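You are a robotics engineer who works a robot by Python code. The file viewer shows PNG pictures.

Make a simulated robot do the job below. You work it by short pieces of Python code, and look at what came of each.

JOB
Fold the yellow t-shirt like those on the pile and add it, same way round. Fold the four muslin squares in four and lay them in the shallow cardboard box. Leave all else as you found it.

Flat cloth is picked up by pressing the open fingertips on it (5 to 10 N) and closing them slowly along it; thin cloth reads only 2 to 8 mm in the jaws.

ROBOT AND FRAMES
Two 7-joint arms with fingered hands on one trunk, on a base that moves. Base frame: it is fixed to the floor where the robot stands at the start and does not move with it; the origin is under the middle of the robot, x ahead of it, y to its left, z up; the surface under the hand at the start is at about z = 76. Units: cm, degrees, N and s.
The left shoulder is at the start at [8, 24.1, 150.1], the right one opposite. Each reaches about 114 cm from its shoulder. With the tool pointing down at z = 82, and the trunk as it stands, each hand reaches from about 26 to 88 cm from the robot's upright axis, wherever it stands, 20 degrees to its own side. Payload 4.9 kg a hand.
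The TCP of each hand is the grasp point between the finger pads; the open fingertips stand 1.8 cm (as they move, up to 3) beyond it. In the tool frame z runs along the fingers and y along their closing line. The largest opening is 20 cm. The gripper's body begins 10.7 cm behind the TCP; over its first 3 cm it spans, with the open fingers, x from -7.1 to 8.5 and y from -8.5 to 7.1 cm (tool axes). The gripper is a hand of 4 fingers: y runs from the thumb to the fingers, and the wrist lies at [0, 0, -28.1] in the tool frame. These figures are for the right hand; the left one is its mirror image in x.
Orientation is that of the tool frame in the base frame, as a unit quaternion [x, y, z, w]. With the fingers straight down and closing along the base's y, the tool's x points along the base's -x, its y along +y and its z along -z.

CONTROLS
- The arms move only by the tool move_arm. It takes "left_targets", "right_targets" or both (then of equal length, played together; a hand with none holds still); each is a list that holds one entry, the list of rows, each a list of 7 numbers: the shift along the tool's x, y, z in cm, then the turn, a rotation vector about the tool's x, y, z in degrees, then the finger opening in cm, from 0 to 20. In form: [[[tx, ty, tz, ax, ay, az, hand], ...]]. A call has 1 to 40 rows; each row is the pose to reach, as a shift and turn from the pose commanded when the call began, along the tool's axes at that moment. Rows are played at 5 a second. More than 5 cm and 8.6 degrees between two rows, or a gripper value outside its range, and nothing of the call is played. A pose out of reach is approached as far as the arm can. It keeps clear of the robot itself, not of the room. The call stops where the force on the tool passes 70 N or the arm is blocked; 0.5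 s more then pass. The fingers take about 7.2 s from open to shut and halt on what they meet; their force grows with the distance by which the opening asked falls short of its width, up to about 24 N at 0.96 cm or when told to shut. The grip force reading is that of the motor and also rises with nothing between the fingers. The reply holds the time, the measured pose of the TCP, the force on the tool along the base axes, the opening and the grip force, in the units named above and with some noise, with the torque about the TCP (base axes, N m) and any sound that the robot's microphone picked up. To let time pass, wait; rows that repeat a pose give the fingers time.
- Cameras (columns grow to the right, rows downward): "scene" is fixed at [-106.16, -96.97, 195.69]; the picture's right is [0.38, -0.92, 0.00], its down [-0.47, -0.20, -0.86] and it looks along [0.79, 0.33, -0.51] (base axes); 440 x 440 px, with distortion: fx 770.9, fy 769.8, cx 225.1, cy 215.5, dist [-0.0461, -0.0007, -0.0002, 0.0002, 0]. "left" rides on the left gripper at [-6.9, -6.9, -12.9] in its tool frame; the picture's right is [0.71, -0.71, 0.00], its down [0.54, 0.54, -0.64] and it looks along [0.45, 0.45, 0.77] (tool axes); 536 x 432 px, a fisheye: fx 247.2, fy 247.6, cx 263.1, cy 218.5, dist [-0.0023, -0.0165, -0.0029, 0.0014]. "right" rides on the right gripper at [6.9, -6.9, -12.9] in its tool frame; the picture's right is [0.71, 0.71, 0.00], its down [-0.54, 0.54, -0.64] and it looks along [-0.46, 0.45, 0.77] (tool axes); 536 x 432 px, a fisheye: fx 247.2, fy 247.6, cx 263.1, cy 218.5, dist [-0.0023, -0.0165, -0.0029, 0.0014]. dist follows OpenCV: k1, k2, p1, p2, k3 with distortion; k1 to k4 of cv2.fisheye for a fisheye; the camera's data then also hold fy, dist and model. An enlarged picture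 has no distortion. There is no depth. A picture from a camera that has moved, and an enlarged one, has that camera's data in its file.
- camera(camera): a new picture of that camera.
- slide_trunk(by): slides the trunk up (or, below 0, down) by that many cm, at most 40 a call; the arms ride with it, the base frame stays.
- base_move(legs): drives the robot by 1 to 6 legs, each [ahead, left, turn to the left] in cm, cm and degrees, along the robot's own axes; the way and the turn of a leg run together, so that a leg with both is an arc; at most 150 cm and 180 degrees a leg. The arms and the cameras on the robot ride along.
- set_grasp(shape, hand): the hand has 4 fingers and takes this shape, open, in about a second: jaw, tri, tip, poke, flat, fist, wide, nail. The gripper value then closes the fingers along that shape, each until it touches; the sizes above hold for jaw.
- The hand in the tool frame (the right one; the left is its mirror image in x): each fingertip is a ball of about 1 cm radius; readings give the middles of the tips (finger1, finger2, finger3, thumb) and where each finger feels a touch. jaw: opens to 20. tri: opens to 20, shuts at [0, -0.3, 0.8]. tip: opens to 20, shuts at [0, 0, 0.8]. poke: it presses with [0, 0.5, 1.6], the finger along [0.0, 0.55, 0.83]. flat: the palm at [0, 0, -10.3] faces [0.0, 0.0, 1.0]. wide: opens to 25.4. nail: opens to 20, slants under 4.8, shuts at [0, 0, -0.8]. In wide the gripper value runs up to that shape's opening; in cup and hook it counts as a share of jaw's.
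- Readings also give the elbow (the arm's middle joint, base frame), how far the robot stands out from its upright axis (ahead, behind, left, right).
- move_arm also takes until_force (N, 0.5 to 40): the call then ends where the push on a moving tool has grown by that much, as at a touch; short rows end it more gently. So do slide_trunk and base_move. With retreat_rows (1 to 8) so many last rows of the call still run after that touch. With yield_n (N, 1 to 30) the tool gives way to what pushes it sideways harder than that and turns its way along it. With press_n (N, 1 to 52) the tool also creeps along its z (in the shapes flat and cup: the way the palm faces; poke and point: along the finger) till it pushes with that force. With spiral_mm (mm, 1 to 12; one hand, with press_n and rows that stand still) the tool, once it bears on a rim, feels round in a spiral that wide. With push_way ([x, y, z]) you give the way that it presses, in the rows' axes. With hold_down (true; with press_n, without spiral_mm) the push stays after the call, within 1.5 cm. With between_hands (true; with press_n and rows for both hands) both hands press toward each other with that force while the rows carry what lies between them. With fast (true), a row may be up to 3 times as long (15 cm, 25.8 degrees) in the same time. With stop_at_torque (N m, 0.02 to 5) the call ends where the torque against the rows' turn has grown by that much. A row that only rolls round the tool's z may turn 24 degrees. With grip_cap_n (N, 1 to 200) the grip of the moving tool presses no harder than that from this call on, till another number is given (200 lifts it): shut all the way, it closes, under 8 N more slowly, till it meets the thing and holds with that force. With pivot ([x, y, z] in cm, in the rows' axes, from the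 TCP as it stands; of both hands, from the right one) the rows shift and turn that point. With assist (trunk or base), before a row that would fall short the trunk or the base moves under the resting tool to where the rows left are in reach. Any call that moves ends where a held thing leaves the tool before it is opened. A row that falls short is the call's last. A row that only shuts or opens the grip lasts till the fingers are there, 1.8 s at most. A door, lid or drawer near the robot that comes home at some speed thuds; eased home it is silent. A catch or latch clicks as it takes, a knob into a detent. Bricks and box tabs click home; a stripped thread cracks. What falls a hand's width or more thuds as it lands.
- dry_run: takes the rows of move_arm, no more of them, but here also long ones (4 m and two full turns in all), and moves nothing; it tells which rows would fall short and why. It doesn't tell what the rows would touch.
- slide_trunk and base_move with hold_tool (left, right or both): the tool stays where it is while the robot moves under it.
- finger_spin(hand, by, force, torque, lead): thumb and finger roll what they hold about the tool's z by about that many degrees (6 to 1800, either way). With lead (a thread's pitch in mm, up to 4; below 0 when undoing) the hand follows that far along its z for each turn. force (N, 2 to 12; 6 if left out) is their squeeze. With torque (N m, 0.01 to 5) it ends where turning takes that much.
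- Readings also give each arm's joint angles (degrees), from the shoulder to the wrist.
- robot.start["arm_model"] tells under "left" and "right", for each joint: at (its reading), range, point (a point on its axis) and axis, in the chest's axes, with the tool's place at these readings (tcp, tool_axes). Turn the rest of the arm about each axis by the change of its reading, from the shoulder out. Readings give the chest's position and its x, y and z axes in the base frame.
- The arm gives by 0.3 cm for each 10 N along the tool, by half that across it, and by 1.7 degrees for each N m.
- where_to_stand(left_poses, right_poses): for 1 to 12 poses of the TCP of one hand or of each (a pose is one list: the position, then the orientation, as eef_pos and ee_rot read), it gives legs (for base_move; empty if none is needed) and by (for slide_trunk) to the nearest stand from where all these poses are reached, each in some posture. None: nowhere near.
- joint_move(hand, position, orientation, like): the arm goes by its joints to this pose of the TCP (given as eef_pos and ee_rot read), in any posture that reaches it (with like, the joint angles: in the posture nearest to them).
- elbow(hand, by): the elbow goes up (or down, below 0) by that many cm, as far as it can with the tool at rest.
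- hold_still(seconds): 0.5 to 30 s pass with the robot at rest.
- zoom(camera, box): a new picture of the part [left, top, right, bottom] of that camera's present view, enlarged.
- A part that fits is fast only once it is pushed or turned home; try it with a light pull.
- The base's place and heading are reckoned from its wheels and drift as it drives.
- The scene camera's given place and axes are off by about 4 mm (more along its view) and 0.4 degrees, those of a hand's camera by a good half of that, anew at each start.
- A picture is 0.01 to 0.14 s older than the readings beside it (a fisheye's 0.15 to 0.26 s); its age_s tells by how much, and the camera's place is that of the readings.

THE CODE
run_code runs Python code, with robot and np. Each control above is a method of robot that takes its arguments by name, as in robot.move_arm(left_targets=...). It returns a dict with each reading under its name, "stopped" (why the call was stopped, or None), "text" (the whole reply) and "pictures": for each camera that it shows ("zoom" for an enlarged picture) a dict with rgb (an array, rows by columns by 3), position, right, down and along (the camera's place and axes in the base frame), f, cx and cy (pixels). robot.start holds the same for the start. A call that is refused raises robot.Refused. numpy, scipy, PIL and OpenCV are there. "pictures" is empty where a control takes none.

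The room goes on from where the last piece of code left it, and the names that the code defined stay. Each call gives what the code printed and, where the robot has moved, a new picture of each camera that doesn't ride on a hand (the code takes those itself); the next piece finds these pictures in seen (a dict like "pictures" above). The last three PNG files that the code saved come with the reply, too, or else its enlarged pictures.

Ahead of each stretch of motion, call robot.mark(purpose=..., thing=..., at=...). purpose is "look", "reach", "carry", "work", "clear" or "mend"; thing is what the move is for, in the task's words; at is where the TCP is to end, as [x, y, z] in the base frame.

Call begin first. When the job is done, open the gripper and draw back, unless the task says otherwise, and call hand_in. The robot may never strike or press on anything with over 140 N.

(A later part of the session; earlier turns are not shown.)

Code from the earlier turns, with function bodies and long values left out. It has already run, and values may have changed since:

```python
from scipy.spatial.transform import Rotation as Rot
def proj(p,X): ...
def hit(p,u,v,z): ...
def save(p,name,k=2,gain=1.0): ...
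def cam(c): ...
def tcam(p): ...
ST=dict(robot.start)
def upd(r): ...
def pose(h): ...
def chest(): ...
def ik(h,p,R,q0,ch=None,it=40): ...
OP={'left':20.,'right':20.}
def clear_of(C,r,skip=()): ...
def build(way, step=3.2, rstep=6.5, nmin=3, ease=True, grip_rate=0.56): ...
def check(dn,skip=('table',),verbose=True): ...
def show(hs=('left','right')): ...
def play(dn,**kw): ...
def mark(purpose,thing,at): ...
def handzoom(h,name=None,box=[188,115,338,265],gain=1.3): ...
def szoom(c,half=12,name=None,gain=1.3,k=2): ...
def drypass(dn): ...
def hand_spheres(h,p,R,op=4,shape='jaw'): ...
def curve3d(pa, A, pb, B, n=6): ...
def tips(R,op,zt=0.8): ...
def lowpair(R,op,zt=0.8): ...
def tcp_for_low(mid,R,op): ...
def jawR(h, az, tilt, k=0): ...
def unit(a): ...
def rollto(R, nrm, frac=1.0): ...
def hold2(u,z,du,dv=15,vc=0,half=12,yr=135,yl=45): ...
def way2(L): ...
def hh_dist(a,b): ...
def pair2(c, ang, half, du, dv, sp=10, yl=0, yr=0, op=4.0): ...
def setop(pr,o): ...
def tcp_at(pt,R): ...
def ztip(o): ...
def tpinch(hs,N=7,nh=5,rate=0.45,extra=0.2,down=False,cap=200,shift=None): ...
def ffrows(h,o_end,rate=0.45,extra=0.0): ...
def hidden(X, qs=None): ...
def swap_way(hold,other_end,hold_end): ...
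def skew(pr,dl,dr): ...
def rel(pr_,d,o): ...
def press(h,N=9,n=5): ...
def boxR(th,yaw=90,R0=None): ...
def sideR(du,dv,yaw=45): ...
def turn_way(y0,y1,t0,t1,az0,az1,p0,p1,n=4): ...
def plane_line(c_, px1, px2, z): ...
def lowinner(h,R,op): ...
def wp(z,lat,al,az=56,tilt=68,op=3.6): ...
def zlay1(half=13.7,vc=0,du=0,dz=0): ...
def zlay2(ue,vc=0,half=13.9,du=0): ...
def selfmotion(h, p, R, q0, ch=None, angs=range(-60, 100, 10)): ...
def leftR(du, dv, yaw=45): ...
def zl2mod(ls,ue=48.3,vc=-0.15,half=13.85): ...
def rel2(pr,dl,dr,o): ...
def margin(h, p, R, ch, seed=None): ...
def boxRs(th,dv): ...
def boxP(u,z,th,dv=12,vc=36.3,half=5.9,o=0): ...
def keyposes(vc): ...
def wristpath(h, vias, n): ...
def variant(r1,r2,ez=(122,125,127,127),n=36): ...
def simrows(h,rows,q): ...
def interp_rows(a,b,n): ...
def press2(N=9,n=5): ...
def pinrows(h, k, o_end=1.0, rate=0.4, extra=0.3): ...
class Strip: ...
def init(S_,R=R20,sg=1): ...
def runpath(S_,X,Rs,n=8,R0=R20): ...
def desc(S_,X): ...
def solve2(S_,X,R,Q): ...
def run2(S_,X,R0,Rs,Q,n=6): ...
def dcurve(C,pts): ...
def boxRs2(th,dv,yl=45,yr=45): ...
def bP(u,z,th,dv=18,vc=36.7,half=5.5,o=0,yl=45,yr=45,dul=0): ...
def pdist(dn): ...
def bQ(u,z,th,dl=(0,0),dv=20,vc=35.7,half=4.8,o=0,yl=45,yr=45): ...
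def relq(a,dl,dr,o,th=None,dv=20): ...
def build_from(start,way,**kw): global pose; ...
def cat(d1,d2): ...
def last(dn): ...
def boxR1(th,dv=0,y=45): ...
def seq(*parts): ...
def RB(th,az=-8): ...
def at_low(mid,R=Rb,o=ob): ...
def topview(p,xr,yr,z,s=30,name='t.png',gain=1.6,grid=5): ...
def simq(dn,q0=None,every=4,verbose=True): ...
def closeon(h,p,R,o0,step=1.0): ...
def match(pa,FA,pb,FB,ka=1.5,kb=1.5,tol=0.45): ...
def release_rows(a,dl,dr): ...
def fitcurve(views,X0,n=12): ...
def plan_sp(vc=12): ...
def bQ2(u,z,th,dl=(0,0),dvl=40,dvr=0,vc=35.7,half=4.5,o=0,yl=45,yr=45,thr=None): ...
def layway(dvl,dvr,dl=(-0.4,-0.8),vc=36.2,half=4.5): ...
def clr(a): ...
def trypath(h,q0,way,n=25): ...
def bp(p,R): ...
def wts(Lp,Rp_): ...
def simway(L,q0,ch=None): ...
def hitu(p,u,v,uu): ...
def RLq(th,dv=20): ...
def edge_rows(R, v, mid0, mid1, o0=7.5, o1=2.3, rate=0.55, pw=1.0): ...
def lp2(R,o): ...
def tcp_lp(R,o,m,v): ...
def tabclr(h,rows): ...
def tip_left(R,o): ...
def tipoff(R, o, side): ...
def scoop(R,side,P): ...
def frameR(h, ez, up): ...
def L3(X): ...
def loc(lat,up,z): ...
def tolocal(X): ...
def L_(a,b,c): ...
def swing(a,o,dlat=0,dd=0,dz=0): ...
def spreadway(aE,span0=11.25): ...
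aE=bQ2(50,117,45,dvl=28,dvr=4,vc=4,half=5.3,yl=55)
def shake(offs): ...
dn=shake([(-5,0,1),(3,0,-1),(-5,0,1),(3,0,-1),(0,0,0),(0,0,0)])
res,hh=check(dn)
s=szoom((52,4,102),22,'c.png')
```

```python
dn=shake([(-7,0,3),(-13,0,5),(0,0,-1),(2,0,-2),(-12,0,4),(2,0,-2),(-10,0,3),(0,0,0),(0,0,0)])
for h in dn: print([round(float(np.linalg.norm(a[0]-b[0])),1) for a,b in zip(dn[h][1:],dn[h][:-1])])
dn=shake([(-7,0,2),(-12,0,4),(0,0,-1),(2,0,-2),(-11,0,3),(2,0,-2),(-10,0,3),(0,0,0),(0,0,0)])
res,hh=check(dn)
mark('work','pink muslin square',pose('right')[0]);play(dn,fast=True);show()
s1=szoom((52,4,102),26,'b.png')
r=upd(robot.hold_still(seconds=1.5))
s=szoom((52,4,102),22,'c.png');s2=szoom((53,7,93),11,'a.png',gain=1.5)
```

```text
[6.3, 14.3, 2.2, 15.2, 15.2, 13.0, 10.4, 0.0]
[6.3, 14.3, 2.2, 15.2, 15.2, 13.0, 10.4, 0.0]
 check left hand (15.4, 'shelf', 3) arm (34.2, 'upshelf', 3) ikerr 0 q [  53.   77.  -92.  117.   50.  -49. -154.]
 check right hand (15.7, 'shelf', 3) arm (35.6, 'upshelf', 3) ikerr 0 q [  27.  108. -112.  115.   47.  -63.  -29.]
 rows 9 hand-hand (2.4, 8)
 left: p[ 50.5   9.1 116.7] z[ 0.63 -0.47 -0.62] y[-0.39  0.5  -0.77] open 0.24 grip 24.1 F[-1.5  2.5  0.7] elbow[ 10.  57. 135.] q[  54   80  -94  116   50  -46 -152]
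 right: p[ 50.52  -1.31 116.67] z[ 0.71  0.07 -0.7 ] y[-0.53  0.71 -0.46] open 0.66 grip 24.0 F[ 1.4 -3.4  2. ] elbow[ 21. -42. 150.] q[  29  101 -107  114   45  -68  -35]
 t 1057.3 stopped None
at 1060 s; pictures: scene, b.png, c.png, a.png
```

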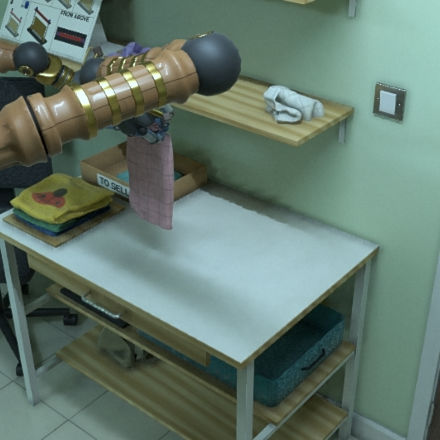

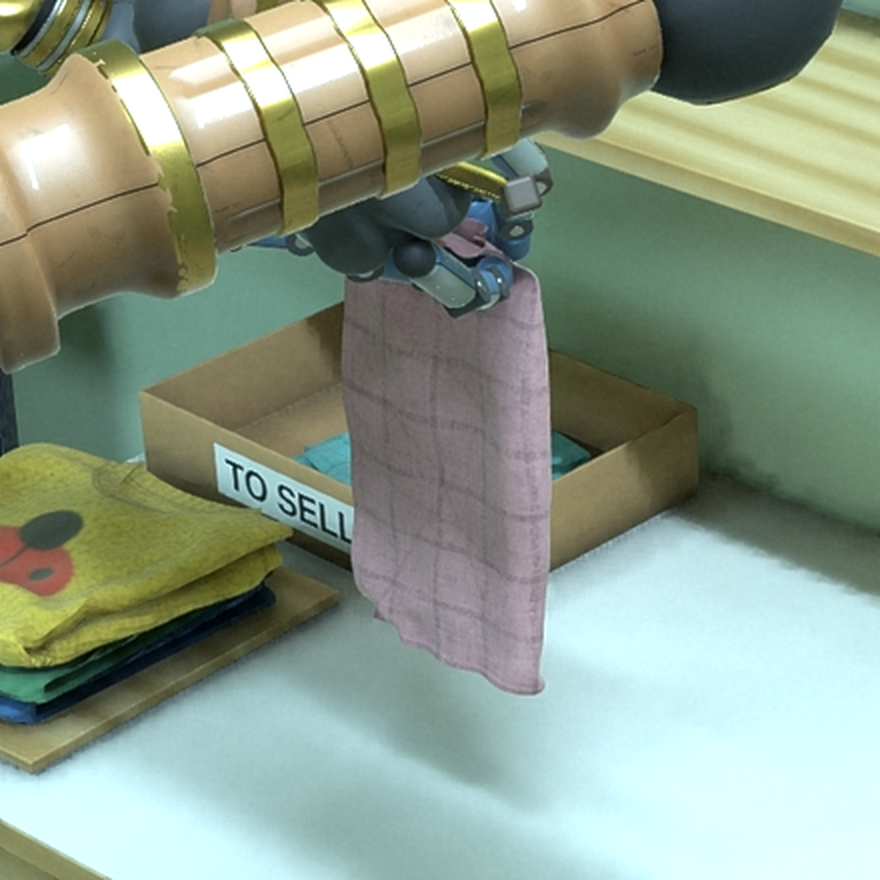

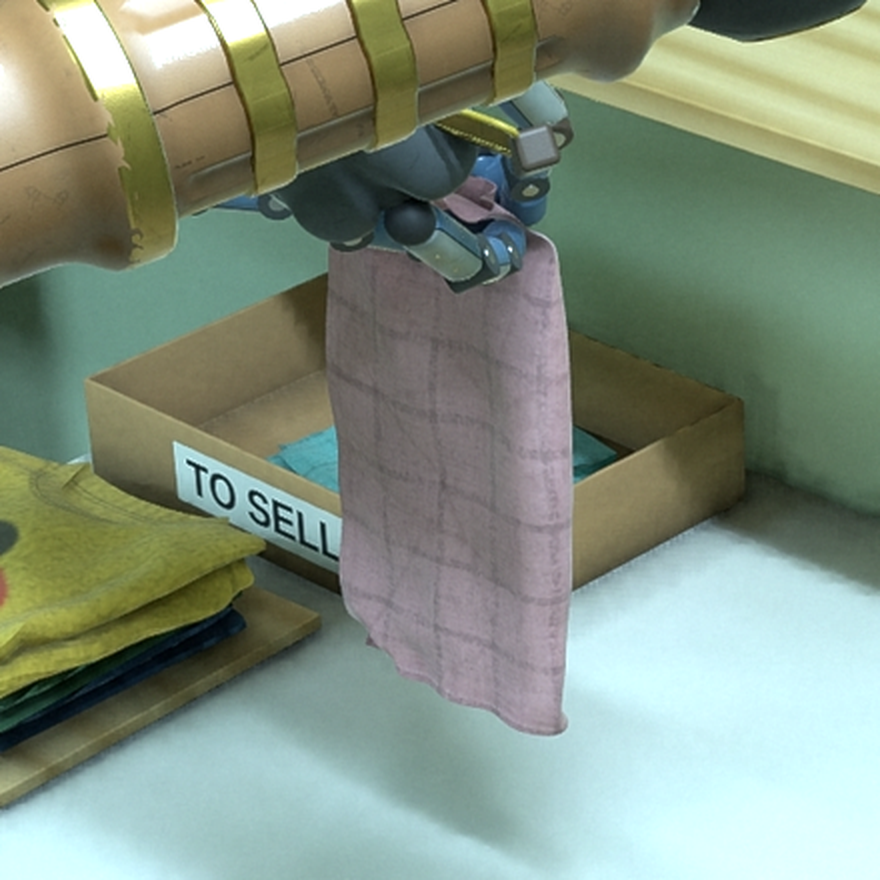

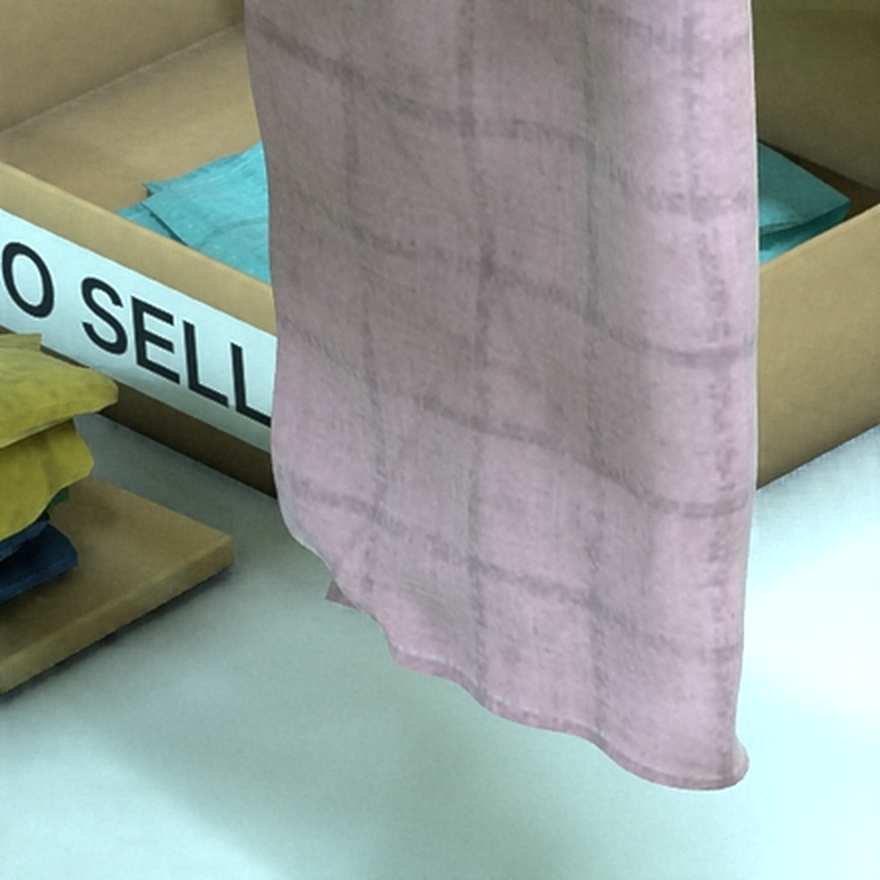

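```python
def flick(angs):
    P={h:pose(h) for h in OP}
    c=np.mean([P[h][0]-28.1*P[h][1].apply([0,0,1]) for h in OP],0);dn={}
    for h in OP:
        dn[h]=[]
        for a in angs:
            G=Rot.from_euler('y',-a,degrees=True);dn[h].append((c+G.apply(P[h][0]-c),G*P[h][1],0))
    return dn
dn=flick([-8,17,-8,17,-8,17,0,0])
res,hh=check(dn);simq(dn,every=1);print([a[0].round(1) for a in dn['right'][:2]])
t0=ST['time']
mark('work','pink muslin square',pose('right')[0]);play(dn,fast=True);show();print(ST['time']-t0)
s1=szoom((52,4,102),26,'b.png')
s2=szoom((53,7,93),11,'a.png',gain=1.5)
```

```text
check left hand (14.7, 'shelf', 1) arm (34.6, 'upshelf', 1) ikerr 0 q [  52.   83.  -97.  116.   50.  -43. -148.]
 check right hand (14.9, 'shelf', 1) arm (36.3, 'upshelf', 0) ikerr 0 q [  28.  103. -109.  114.   46.  -65.  -33.]
 rows 8 hand-hand (2.3, 0)
 sim left margin 20 err 0.0 [[53, 81, -95, 116, 58, -48, -152], [53, 76, -91, 115, 32, -42, -151], [53, 83, -96, 116, 59, -47, -152], [53, 77, -92, 115, 32, -42, -149], [52, 84, -97, 116, 59, -46, -150], [53, 78, -92, 115, 32, -41, -148], [52, 83, -97, 116, 50, -43, -148], [52, 83, -97, 116, 50, -43, -148]]
 sim right margin 21 err 0.0 [[29, 101, -107, 113, 54, -66, -39], [29, 102, -108, 114, 27, -70, -28], [29, 102, -107, 113, 54, -65, -38], [28, 103, -109, 114, 27, -70, -27], [29, 102, -108, 113, 54, -64, -37], [28, 103, -109, 114, 27, -69, -27], [28, 103, -109, 114, 46, -65, -33], [28, 103, -109, 114, 46, -65, -33]]
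[array([ 47.7,  -1.3, 114.3]), array([ 55.1,  -1.3, 123. ])]
 left: p[ 49.87   9.26 117.12] z[ 0.62 -0.47 -0.62] y[-0.39  0.5  -0.77] open 0.24 grip 24.0 F[-1.8  1.   0.3] elbow[ 10.  57. 135.] q[  54   81  -94  117   50  -46 -151]
 right: p[ 49.92  -1.29 117.03] z[ 0.71  0.07 -0.7 ] y[-0.53  0.71 -0.46] open 0.66 grip 24.4 F[ 1.8 -3.3  2.1] elbow[ 21. -42. 151.] q[  29  102 -107  115   45  -68  -33]
 t 1063.6 stopped None
3.3999999999998636
at 1065 s; pictures: scene, b.png, a.png
```

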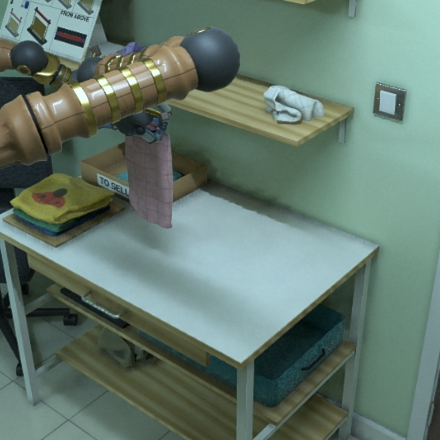

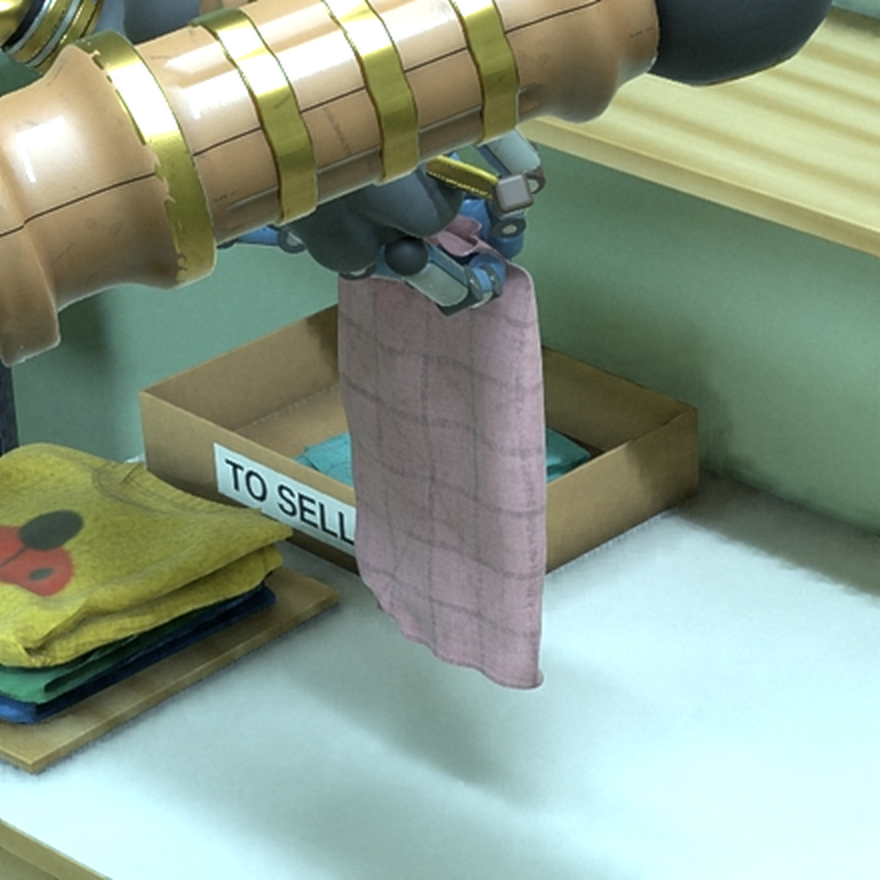

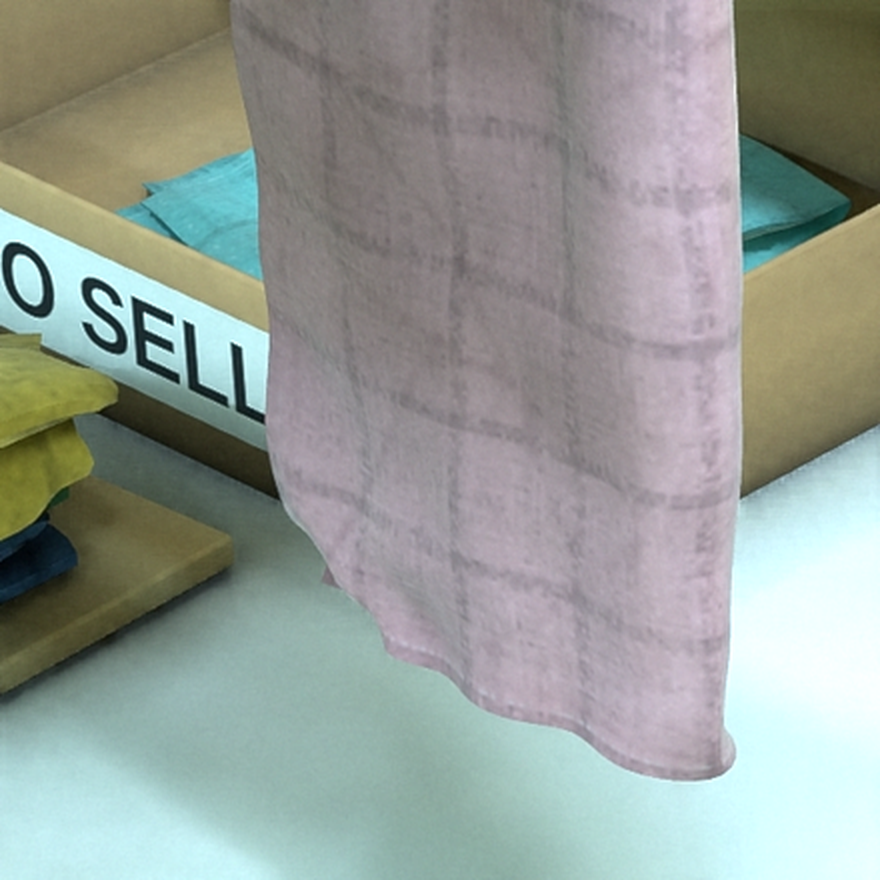

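```python
cL=tcam(cam('left'));cR=tcam(cam('right'));X=np.array([53,11.5,88])
a=proj(cL,[X])[0];b=proj(cR,[X])[0];print(a,b)
zl2=handzoom('left','a.png',box=[int(a[0]-35),int(a[1]-35),int(a[0]+35),int(a[1]+35)],gain=1.5)
zr2=handzoom('right','b.png',box=[int(b[0]-35),int(b[1]-35),int(b[0]+35),int(b[1]+35)],gain=1.5)
```

```text
[172.10268505 213.28547542] [366.11252467 177.10445949]
at 1065 s; pictures: a.png, b.png
```

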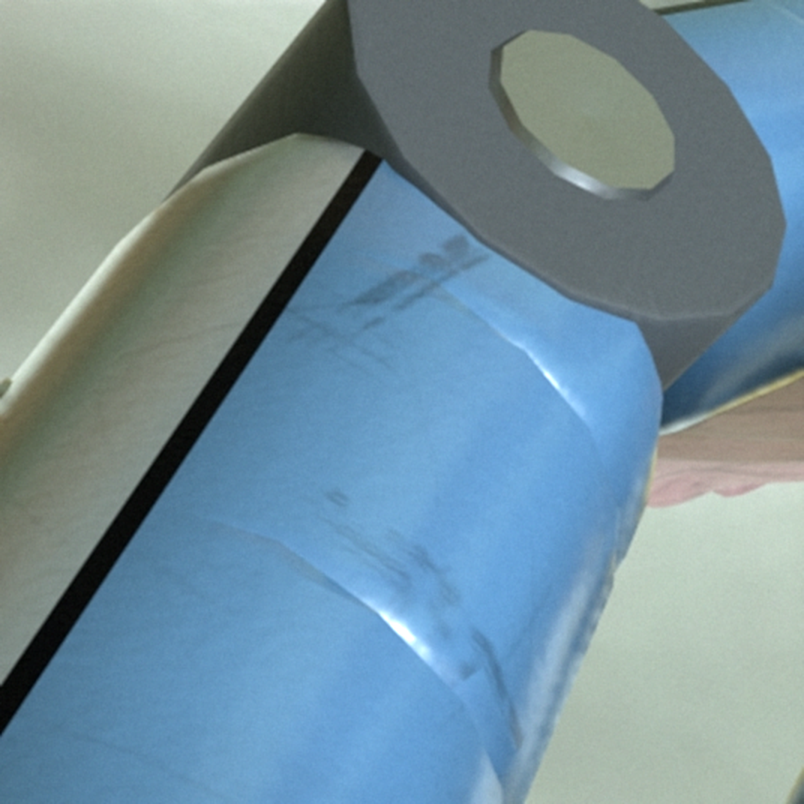

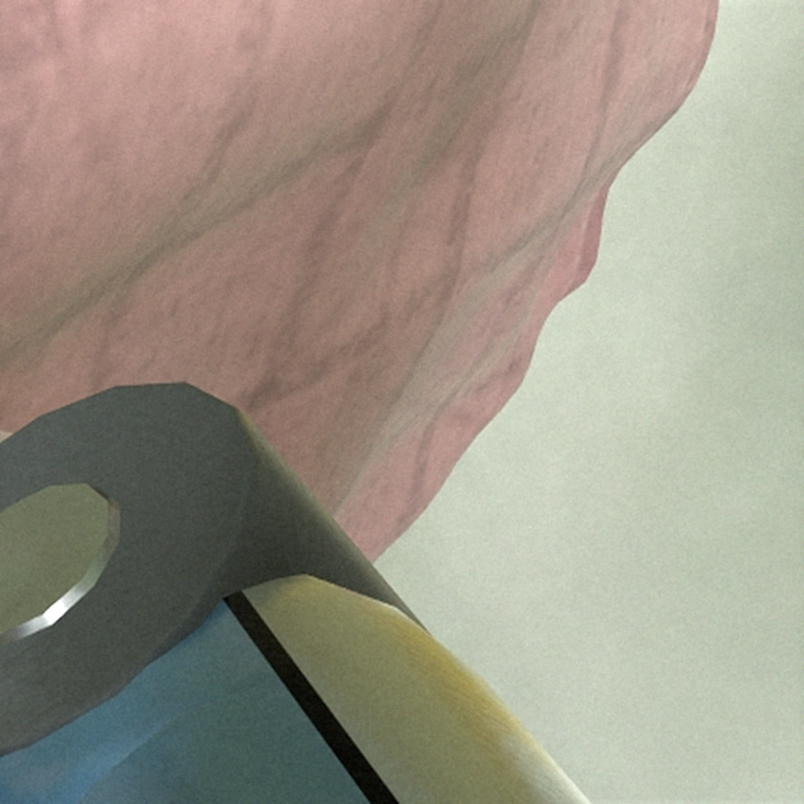

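```python
ch=chest();print(ch[0])
Rc=ch[1];print(np.degrees(np.arctan2(Rc[1,0],Rc[0,0])))
# simulate the arms at the box stand
ch2=(ch[0]+np.array([17,15,0]),ch[1])
q0={}
for h in OP:
    q=np.array(ST[h+'_joint angles'],float)
    for f in np.linspace(0.1,1,10):
        q,e=ik(h,*pose(h),q,(ch[0]+f*np.array([17,15,0]),ch[1]))
    q0[h]=q;print(h,q.round(),e)
print(simway(layway(24,8),q0,ch2))
```

```text
[-2.67452813e+01  1.07823855e-01  1.42890000e+02]
0.23025185592920028
left [  39.   73.  -95.  137.   30.  -73. -127.] 0.00015961642753639538
right [  54.  106. -109.  146.   34.  -71.  -26.] 0.06601879349101322
{'left': ([47, 58, -96, 65, 5, 1, -160], (7, 4), 0.0), 'right': ([-9, 75, -124, 47, 4, -46, -11], (2, 4), 0.0)}
at 1065 s; pictures: none, as the robot has not moved
```

```python
a0=bQ2(58.5-17,118,58,dvl=30,dvr=3,vc=33-15,half=5.3,yl=48)
dn=build(way2([a0]),step=3.2,rstep=6);res,hh=check(dn);qq=simq(dn);print(drypass(dn))
def lay2(dvl=22,dvr=8,vc=36.7,half=5.3,zz=95.0,dl=(0,-0.3)):
    W=[(62,113,62,vc-1,0.7),(66,107.4,68,vc,1),(71,101,72,vc,1),(76.5,97,73,vc,1),(82,zz+0.4,72,vc,1),(87,zz,71,vc,1)]
    return [bQ2(u,z,th,(dl[0]*f,dl[1]*f),30+(dvl-30)*f,3+(dvr-3)*f,vc=v,half=half) for u,z,th,v,f in W]
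print(simway(lay2(),qq,ch2))
for a in lay2():
    print([clear_of(*hand_spheres(h,*a[i])) for i,h in enumerate(('left','right'))],hh_dist(*a))
```

```text
check left hand (18.3, 'shelf', 0) arm (36.3, 'upshelf', 0) ikerr 0 q [  80.   81. -103.  130.   40.  -29. -166.]
 check right hand (18.4, 'shelf', 0) arm (38.1, 'upshelf', 0) ikerr 0 q [   9.   99. -110.  118.   33.  -90.  -17.]
 rows 8 hand-hand (2.5, 0)
 sim left margin 6 err 0.0 [[67, 80, -98, 125, 44, -39, -158], [80, 81, -103, 130, 40, -29, -166]]
 sim right margin 22 err 0.0 [[19, 101, -109, 118, 37, -79, -23], [9, 99, -110, 118, 33, -90, -17]]
True
{'left': ([48, 56, -95, 65, 9, 0, -167], (1, 7), 0.0), 'right': ([-9, 74, -126, 47, 4, -46, -8], (19, 3), 0.0)}
[(5.5, 'shelf'), (5.6, 'shelf')] 2.7
[(3.1, 'shelf'), (3.9, 'shelf')] 2.6
[(5.2, 'shelf'), (6.0, 'shelf')] 2.6
[(2.2, 'shelf'), (7.8, 'shelf')] 2.6
[(3.2, 'shelf'), (8.3, 'shelf')] 2.6
[(3.4, 'shelf'), (7.7, 'wall')] 2.6
at 1065 s; pictures: scene
```

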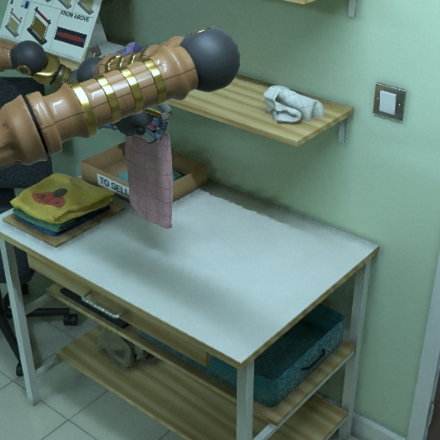

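```python
a0=bQ2(58.5-17,118,58,dvl=30,dvr=3,vc=33-15,half=5.3,yl=54)
dn=build(way2([a0]),step=3.2,rstep=6);res,hh=check(dn)
if drypass(dn):
    mark('carry','pink muslin square',(58.5,28,118));play(dn);show()
    r=upd(robot.base_move(legs=[[17,15,0]]));show();print(chest()[0])
    s=szoom((62,33,100),24,'c.png');cL=cam('left');save(cL,'b.png',1.6,1.3)
```

```text
check left hand (18.3, 'shelf', 0) arm (36.3, 'upshelf', 0) ikerr 0 q [  80.   79. -102.  130.   42.  -30. -162.]
 check right hand (18.4, 'shelf', 0) arm (38.1, 'upshelf', 0) ikerr 0 q [   9.   99. -110.  118.   33.  -90.  -17.]
 rows 8 hand-hand (2.5, 0)
 left: p[ 41.51  23.34 117.93] z[ 0.73 -0.5  -0.46] y[-0.18  0.51 -0.84] open 0.24 grip 24.0 F[-2.   2.7 -0.2] elbow[ -7.  67. 139.] q[  79   86 -106  131   34  -25 -150]
 right: p[ 41.5   12.76 117.94] z[ 0.85  0.05 -0.53] y[-0.41  0.7  -0.58] open 0.66 grip 24.5 F[ 1.1 -3.2  2.6] elbow[ 25. -27. 149.] q[   8   99 -110  118   34  -90  -17]
 t 1067.2 stopped None
 left: p[ 58.93  38.91 117.97] z[ 0.73 -0.5  -0.46] y[-0.18  0.51 -0.84] open 0.24 grip 24.1 F[-1.6  2.5  0. ] elbow[ 10.  83. 139.] q[  79   86 -106  131   34  -25 -150]
 right: p[ 58.87  28.33 117.93] z[ 0.85  0.05 -0.53] y[-0.41  0.71 -0.58] open 0.66 grip 24.1 F[ 1.9 -4.3  1. ] elbow[ 42. -11. 149.] q[   8   99 -110  118   34  -90  -17]
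 t 1070.0 stopped None
[ -9.41911484  15.99946173 142.92      ]
at 1071 s; pictures: scene, c.png, b.png
```

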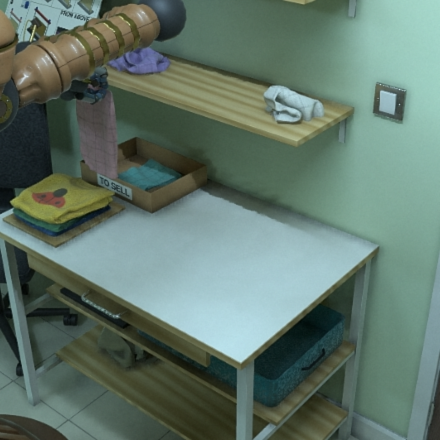

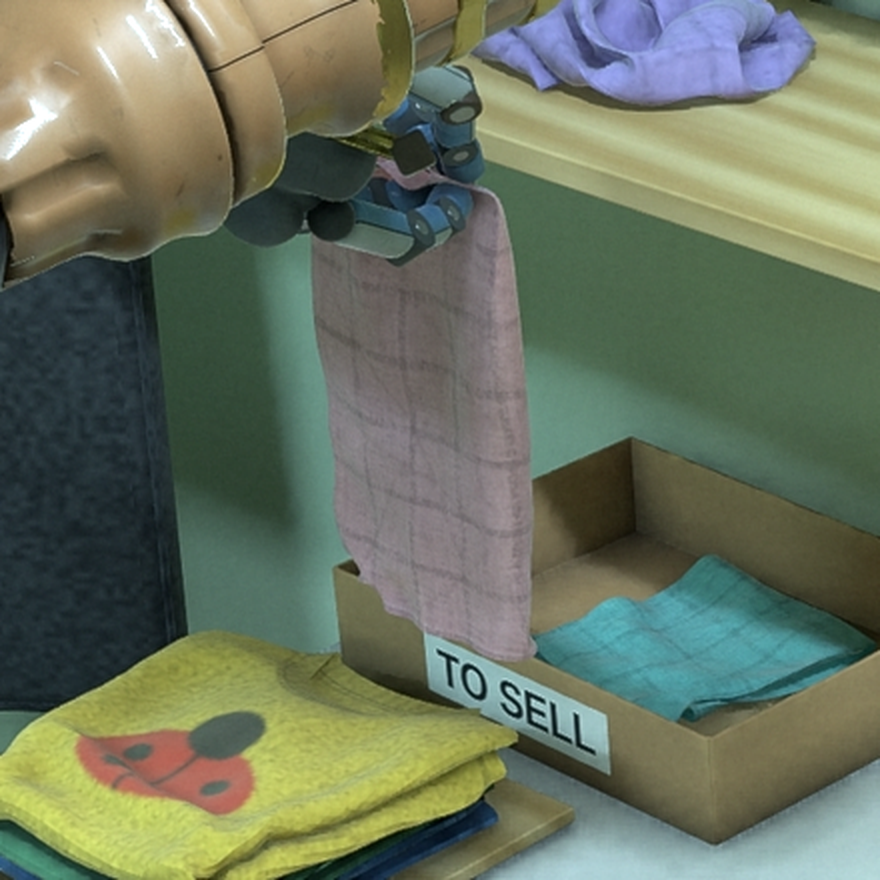

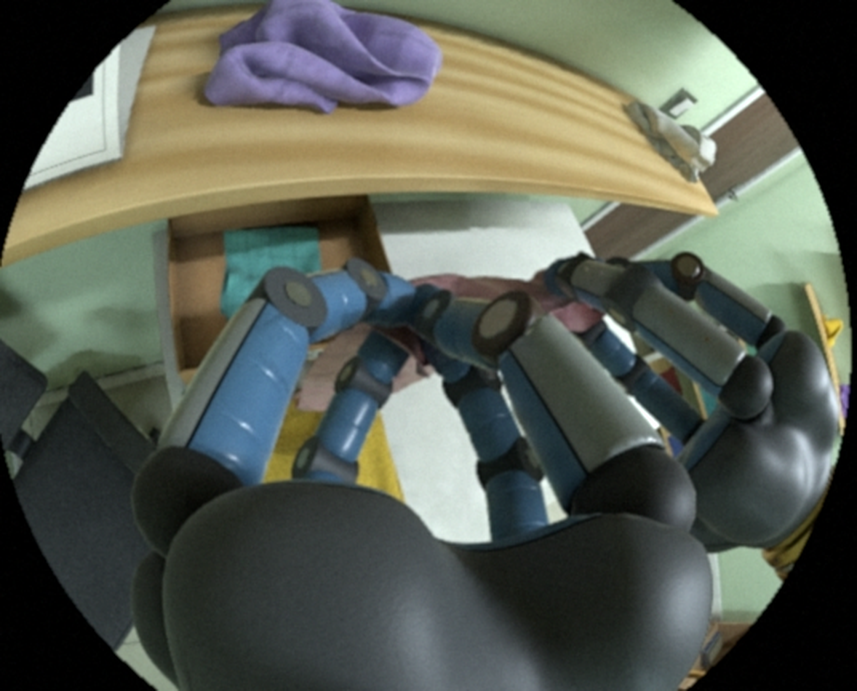

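```python
cLt=tcam(cL);PUR1=handzoom('left','a.png',box=[115,0,290,120],gain=1.2)
for (u,v) in [(300,205),(450,195),(600,200),(716,214)]: print('shelf bottom edge',hit(cLt,u/1.6,v/1.6,113.4).round(1))
for (u,v) in [(300,187),(450,177),(600,185)]: print('shelf top edge',hit(cLt,u/1.6,v/1.6,115).round(1))
topview(cLt,(62,98),(14,58),77.4,s=20,name='b.png')
PURs=szoom((83,38,116),14,'c.png')
L=lay2();
def lay2(dvl=22,dvr=8,vc=36.7,half=5.3,zz=95.0,dl=(0,-0.3),yl=52):
    W=[(62,113,62,vc-1,0.7),(66,107.4,68,vc,1),(71,101,72,vc,1),(76.5,97,73,vc,1),(82,zz+0.4,72,vc,1),(87,zz,71,vc,1)]
    return [bQ2(u,z,th,(dl[0]*f,dl[1]*f),30+(dvl-30)*f,3+(dvr-3)*f,vc=v,half=half,yl=yl) for u,z,th,v,f in W]
dn=build(way2(lay2()),step=2.2,rstep=5);res,hh=check(dn);simq(dn);print(drypass(dn))
```

```text
shelf bottom edge [ 69.1  40.8 113.4]
shelf bottom edge [ 69.2  30.3 113.4]
shelf bottom edge [ 69.4  11.5 113.4]
shelf bottom edge [ 70.1 -32.1 113.4]
shelf top edge [ 69.2  41.1 115. ]
shelf top edge [ 69.6  31.  115. ]
shelf top edge [ 70.   12.9 115. ]
 check left hand (2.2, 'shelf', 13) arm (2.1, 'chair', 18) ikerr 0 q [  48.   56.  -95.   66.    4.   -1. -155.]
 check right hand (3.6, 'shelf', 7) arm (8.6, 'shelf', 19) ikerr 0 q [  -8.   75. -127.   49.    3.  -47.   -7.]
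 rows 20 hand-hand (2.1, 6)
 sim left margin 13 err 0.0 [[78, 74, -108, 125, 20, -30, -153], [77, 61, -109, 113, 7, -23, -157], [72, 53, -106, 98, 1, -14, -159], [60, 52, -99, 81, 1, -7, -158], [48, 56, -95, 66, 4, -1, -155]]
 sim right margin 19 err 0.0 [[7, 94, -117, 111, 21, -84, -14], [4, 87, -124, 99, 9, -79, -10], [0, 81, -128, 84, 2, -72, -7], [-3, 77, -128, 66, 1, -60, -6], [-8, 75, -127, 49, 3, -47, -7]]
True
at 1071 s; pictures: scene, a.png, b.png, c.png
```

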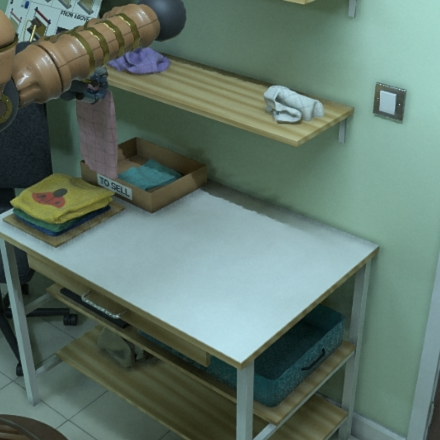

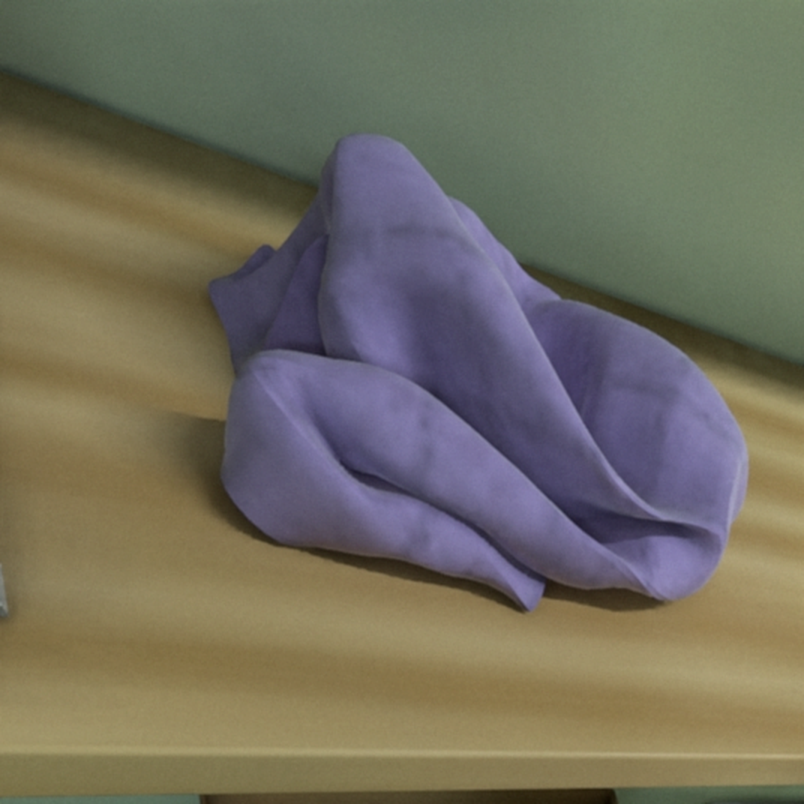

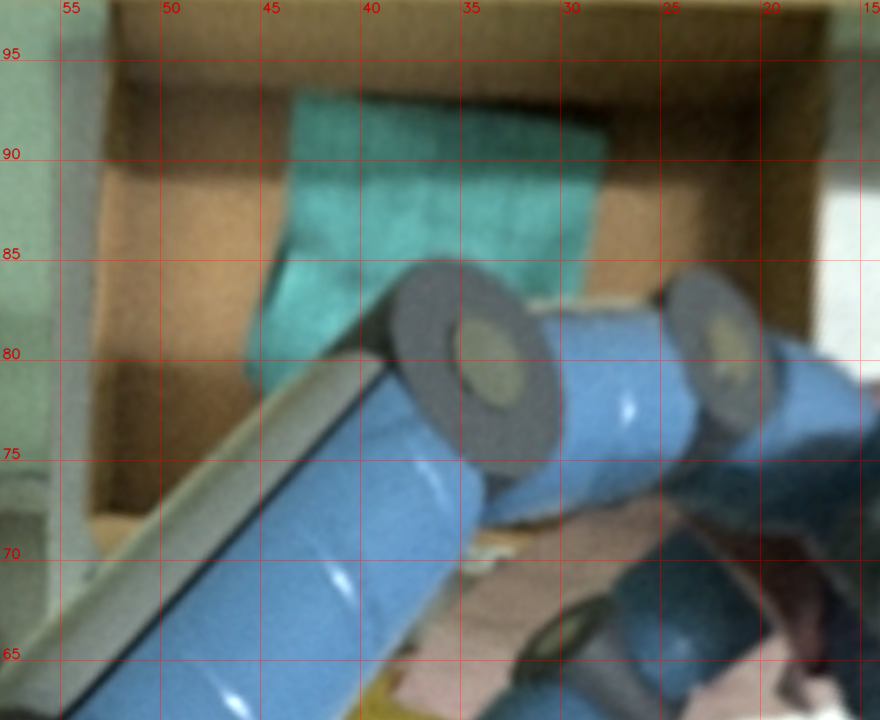

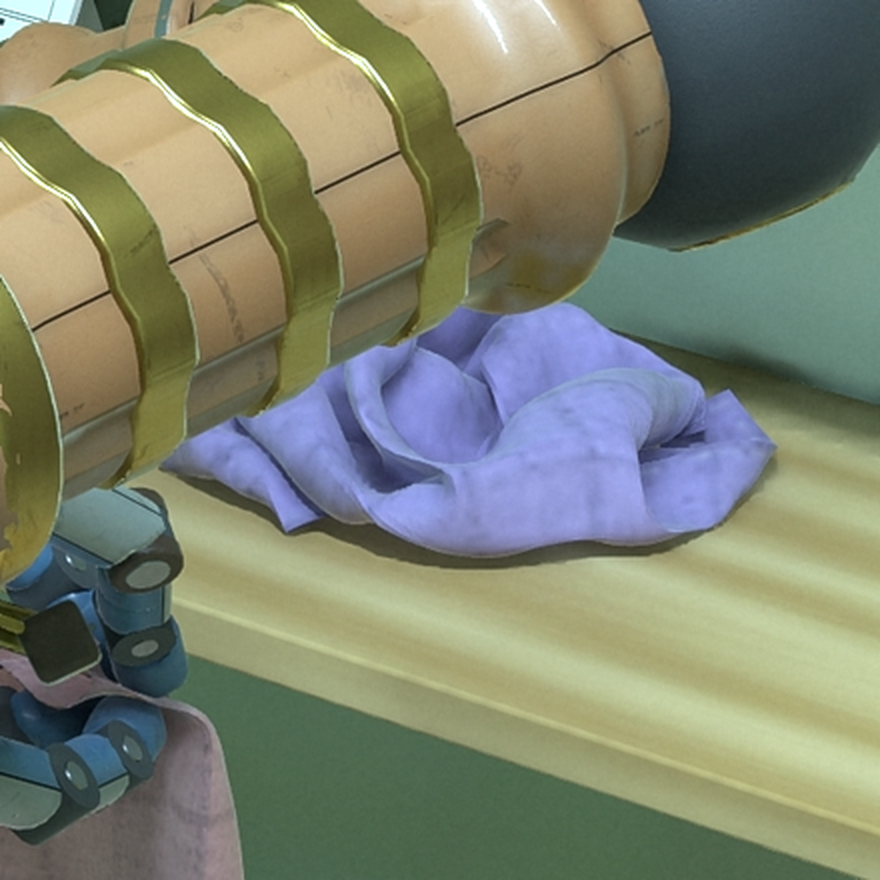

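```python
L=lay2(dvl=19,dvr=9,vc=36.0)
dn=build(way2(L[:5]),step=2.2,rstep=5);res,hh=check(dn)
if hh[0]>=1 and res['left'][0][0]>1.5 and drypass(dn):
    mark('carry','pink muslin square',dn['right'][-1][0]);play(dn);show()
    s=szoom((78,36,86),20,'c.png');cL=cam('left');save(cL,'b.png',1.6,1.5);cR=cam('right');save(cR,'a.png',1.6,1.5)
```

```text
check left hand (2.2, 'shelf', 13) arm (4.4, 'chair', 17) ikerr 0 q [  57.   51.  -96.   80.   -4.  -10. -154.]
 check right hand (3.5, 'shelf', 7) arm (12.5, 'shelf', 17) ikerr 0 q [  -3.   77. -128.   64.   -0.  -56.   -5.]
 rows 18 hand-hand (1.9, 6)
 left: p[82.03 41.4  95.25] z[ 0.9  -0.33 -0.29] y[-0.05  0.58 -0.81] open 0.24 grip 24.3 F[-2.9  2.4  1.4] elbow[ 20.  67. 115.] q[  58   52  -98   80  -12  -10 -144]
 right: p[82.04 30.79 95.48] z[ 0.94  0.16 -0.3 ] y[-0.33  0.7  -0.64] open 0.66 grip 24.2 F[-0.2 -2.9  1.3] elbow[ 40.  -4. 129.] q[  -2   75 -124   64   -3  -57   -9]
 t 1075.8 stopped None
at 1076 s; pictures: scene, c.png, b.png, a.png
```

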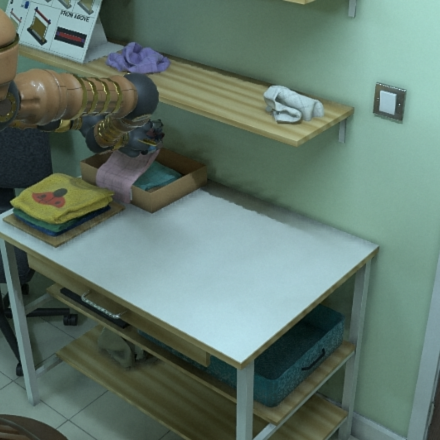

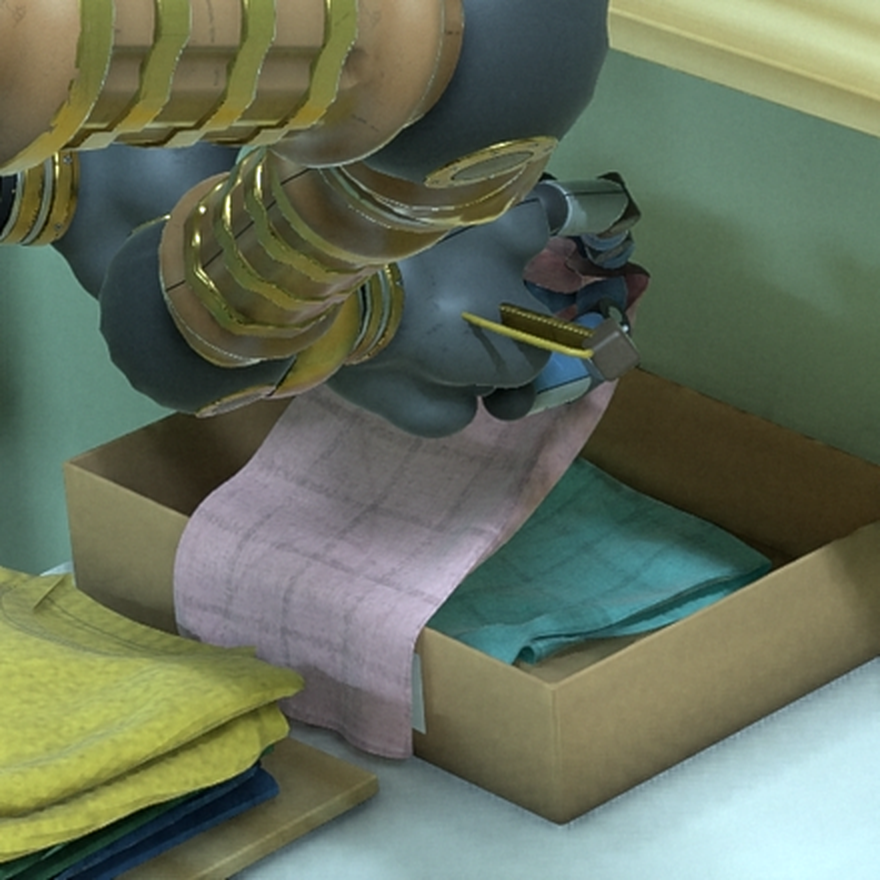

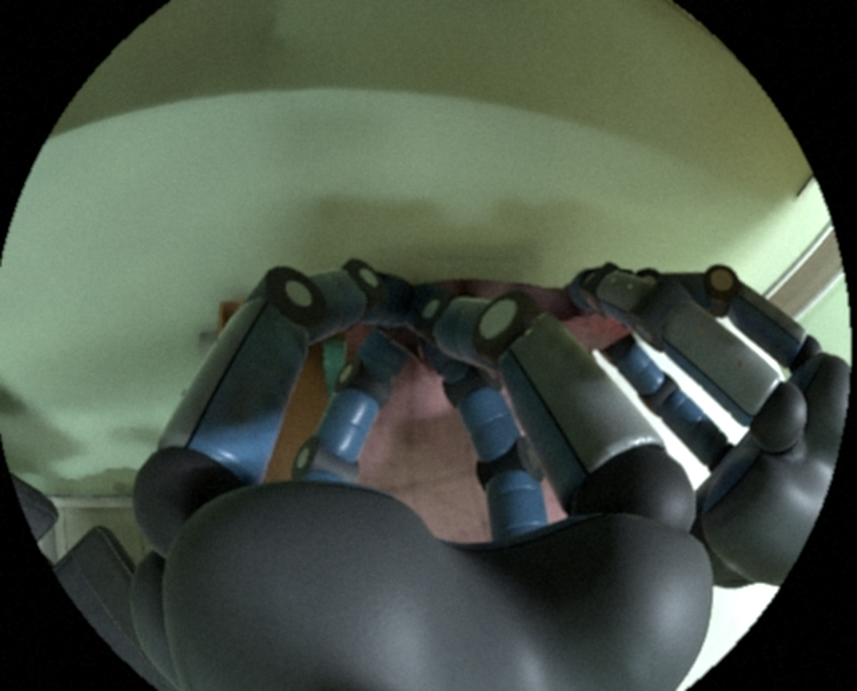

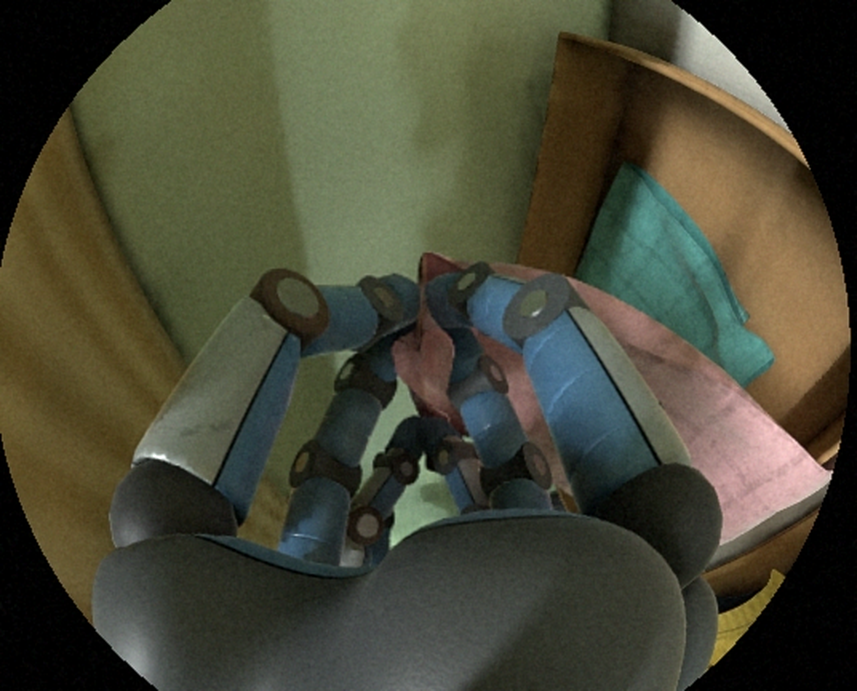

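```python
dn=build(way2([bQ2(86.8,95.1,71,(0,-0.3),19,9,vc=36.0,half=5.3,yl=52)]),step=1.0,rstep=5);res,hh=check(dn)
if hh[0]>=1 and res['left'][0][0]>1.5 and drypass(dn):
    mark('carry','pink muslin square',dn['right'][-1][0]);play(dn);show()
    s=szoom((78,36,83),17,'c.png');cR=cam('right');save(cR,'a.png',1.6,1.5)
```

```text
check left hand (3.2, 'shelf', 0) arm (3.6, 'chair', 4) ikerr 0 q [  49.   55.  -95.   69.  -10.   -7. -142.]
 check right hand (7.7, 'shelf', 6) arm (8.6, 'shelf', 6) ikerr 0 q [  -5.   73. -123.   52.   -1.  -47.  -10.]
 rows 7 hand-hand (1.9, 1)
 left: p[86.78 41.23 94.73] z[ 0.9  -0.32 -0.3 ] y[-0.06  0.59 -0.81] open 0.24 grip 24.1 F[-3.1  1.8  2.2] elbow[ 24.  65. 117.] q[  50   54  -95   70  -12   -7 -142]
 right: p[86.86 30.61 95.08] z[ 0.93  0.15 -0.33] y[-0.33  0.7  -0.63] open 0.66 grip 23.5 F[ 2.3 -2.8  0.9] elbow[ 40.  -1. 128.] q[  -5   74 -123   52    0  -48  -10]
 t 1078.5 stopped None
at 1079 s; pictures: scene, c.png, a.png
```

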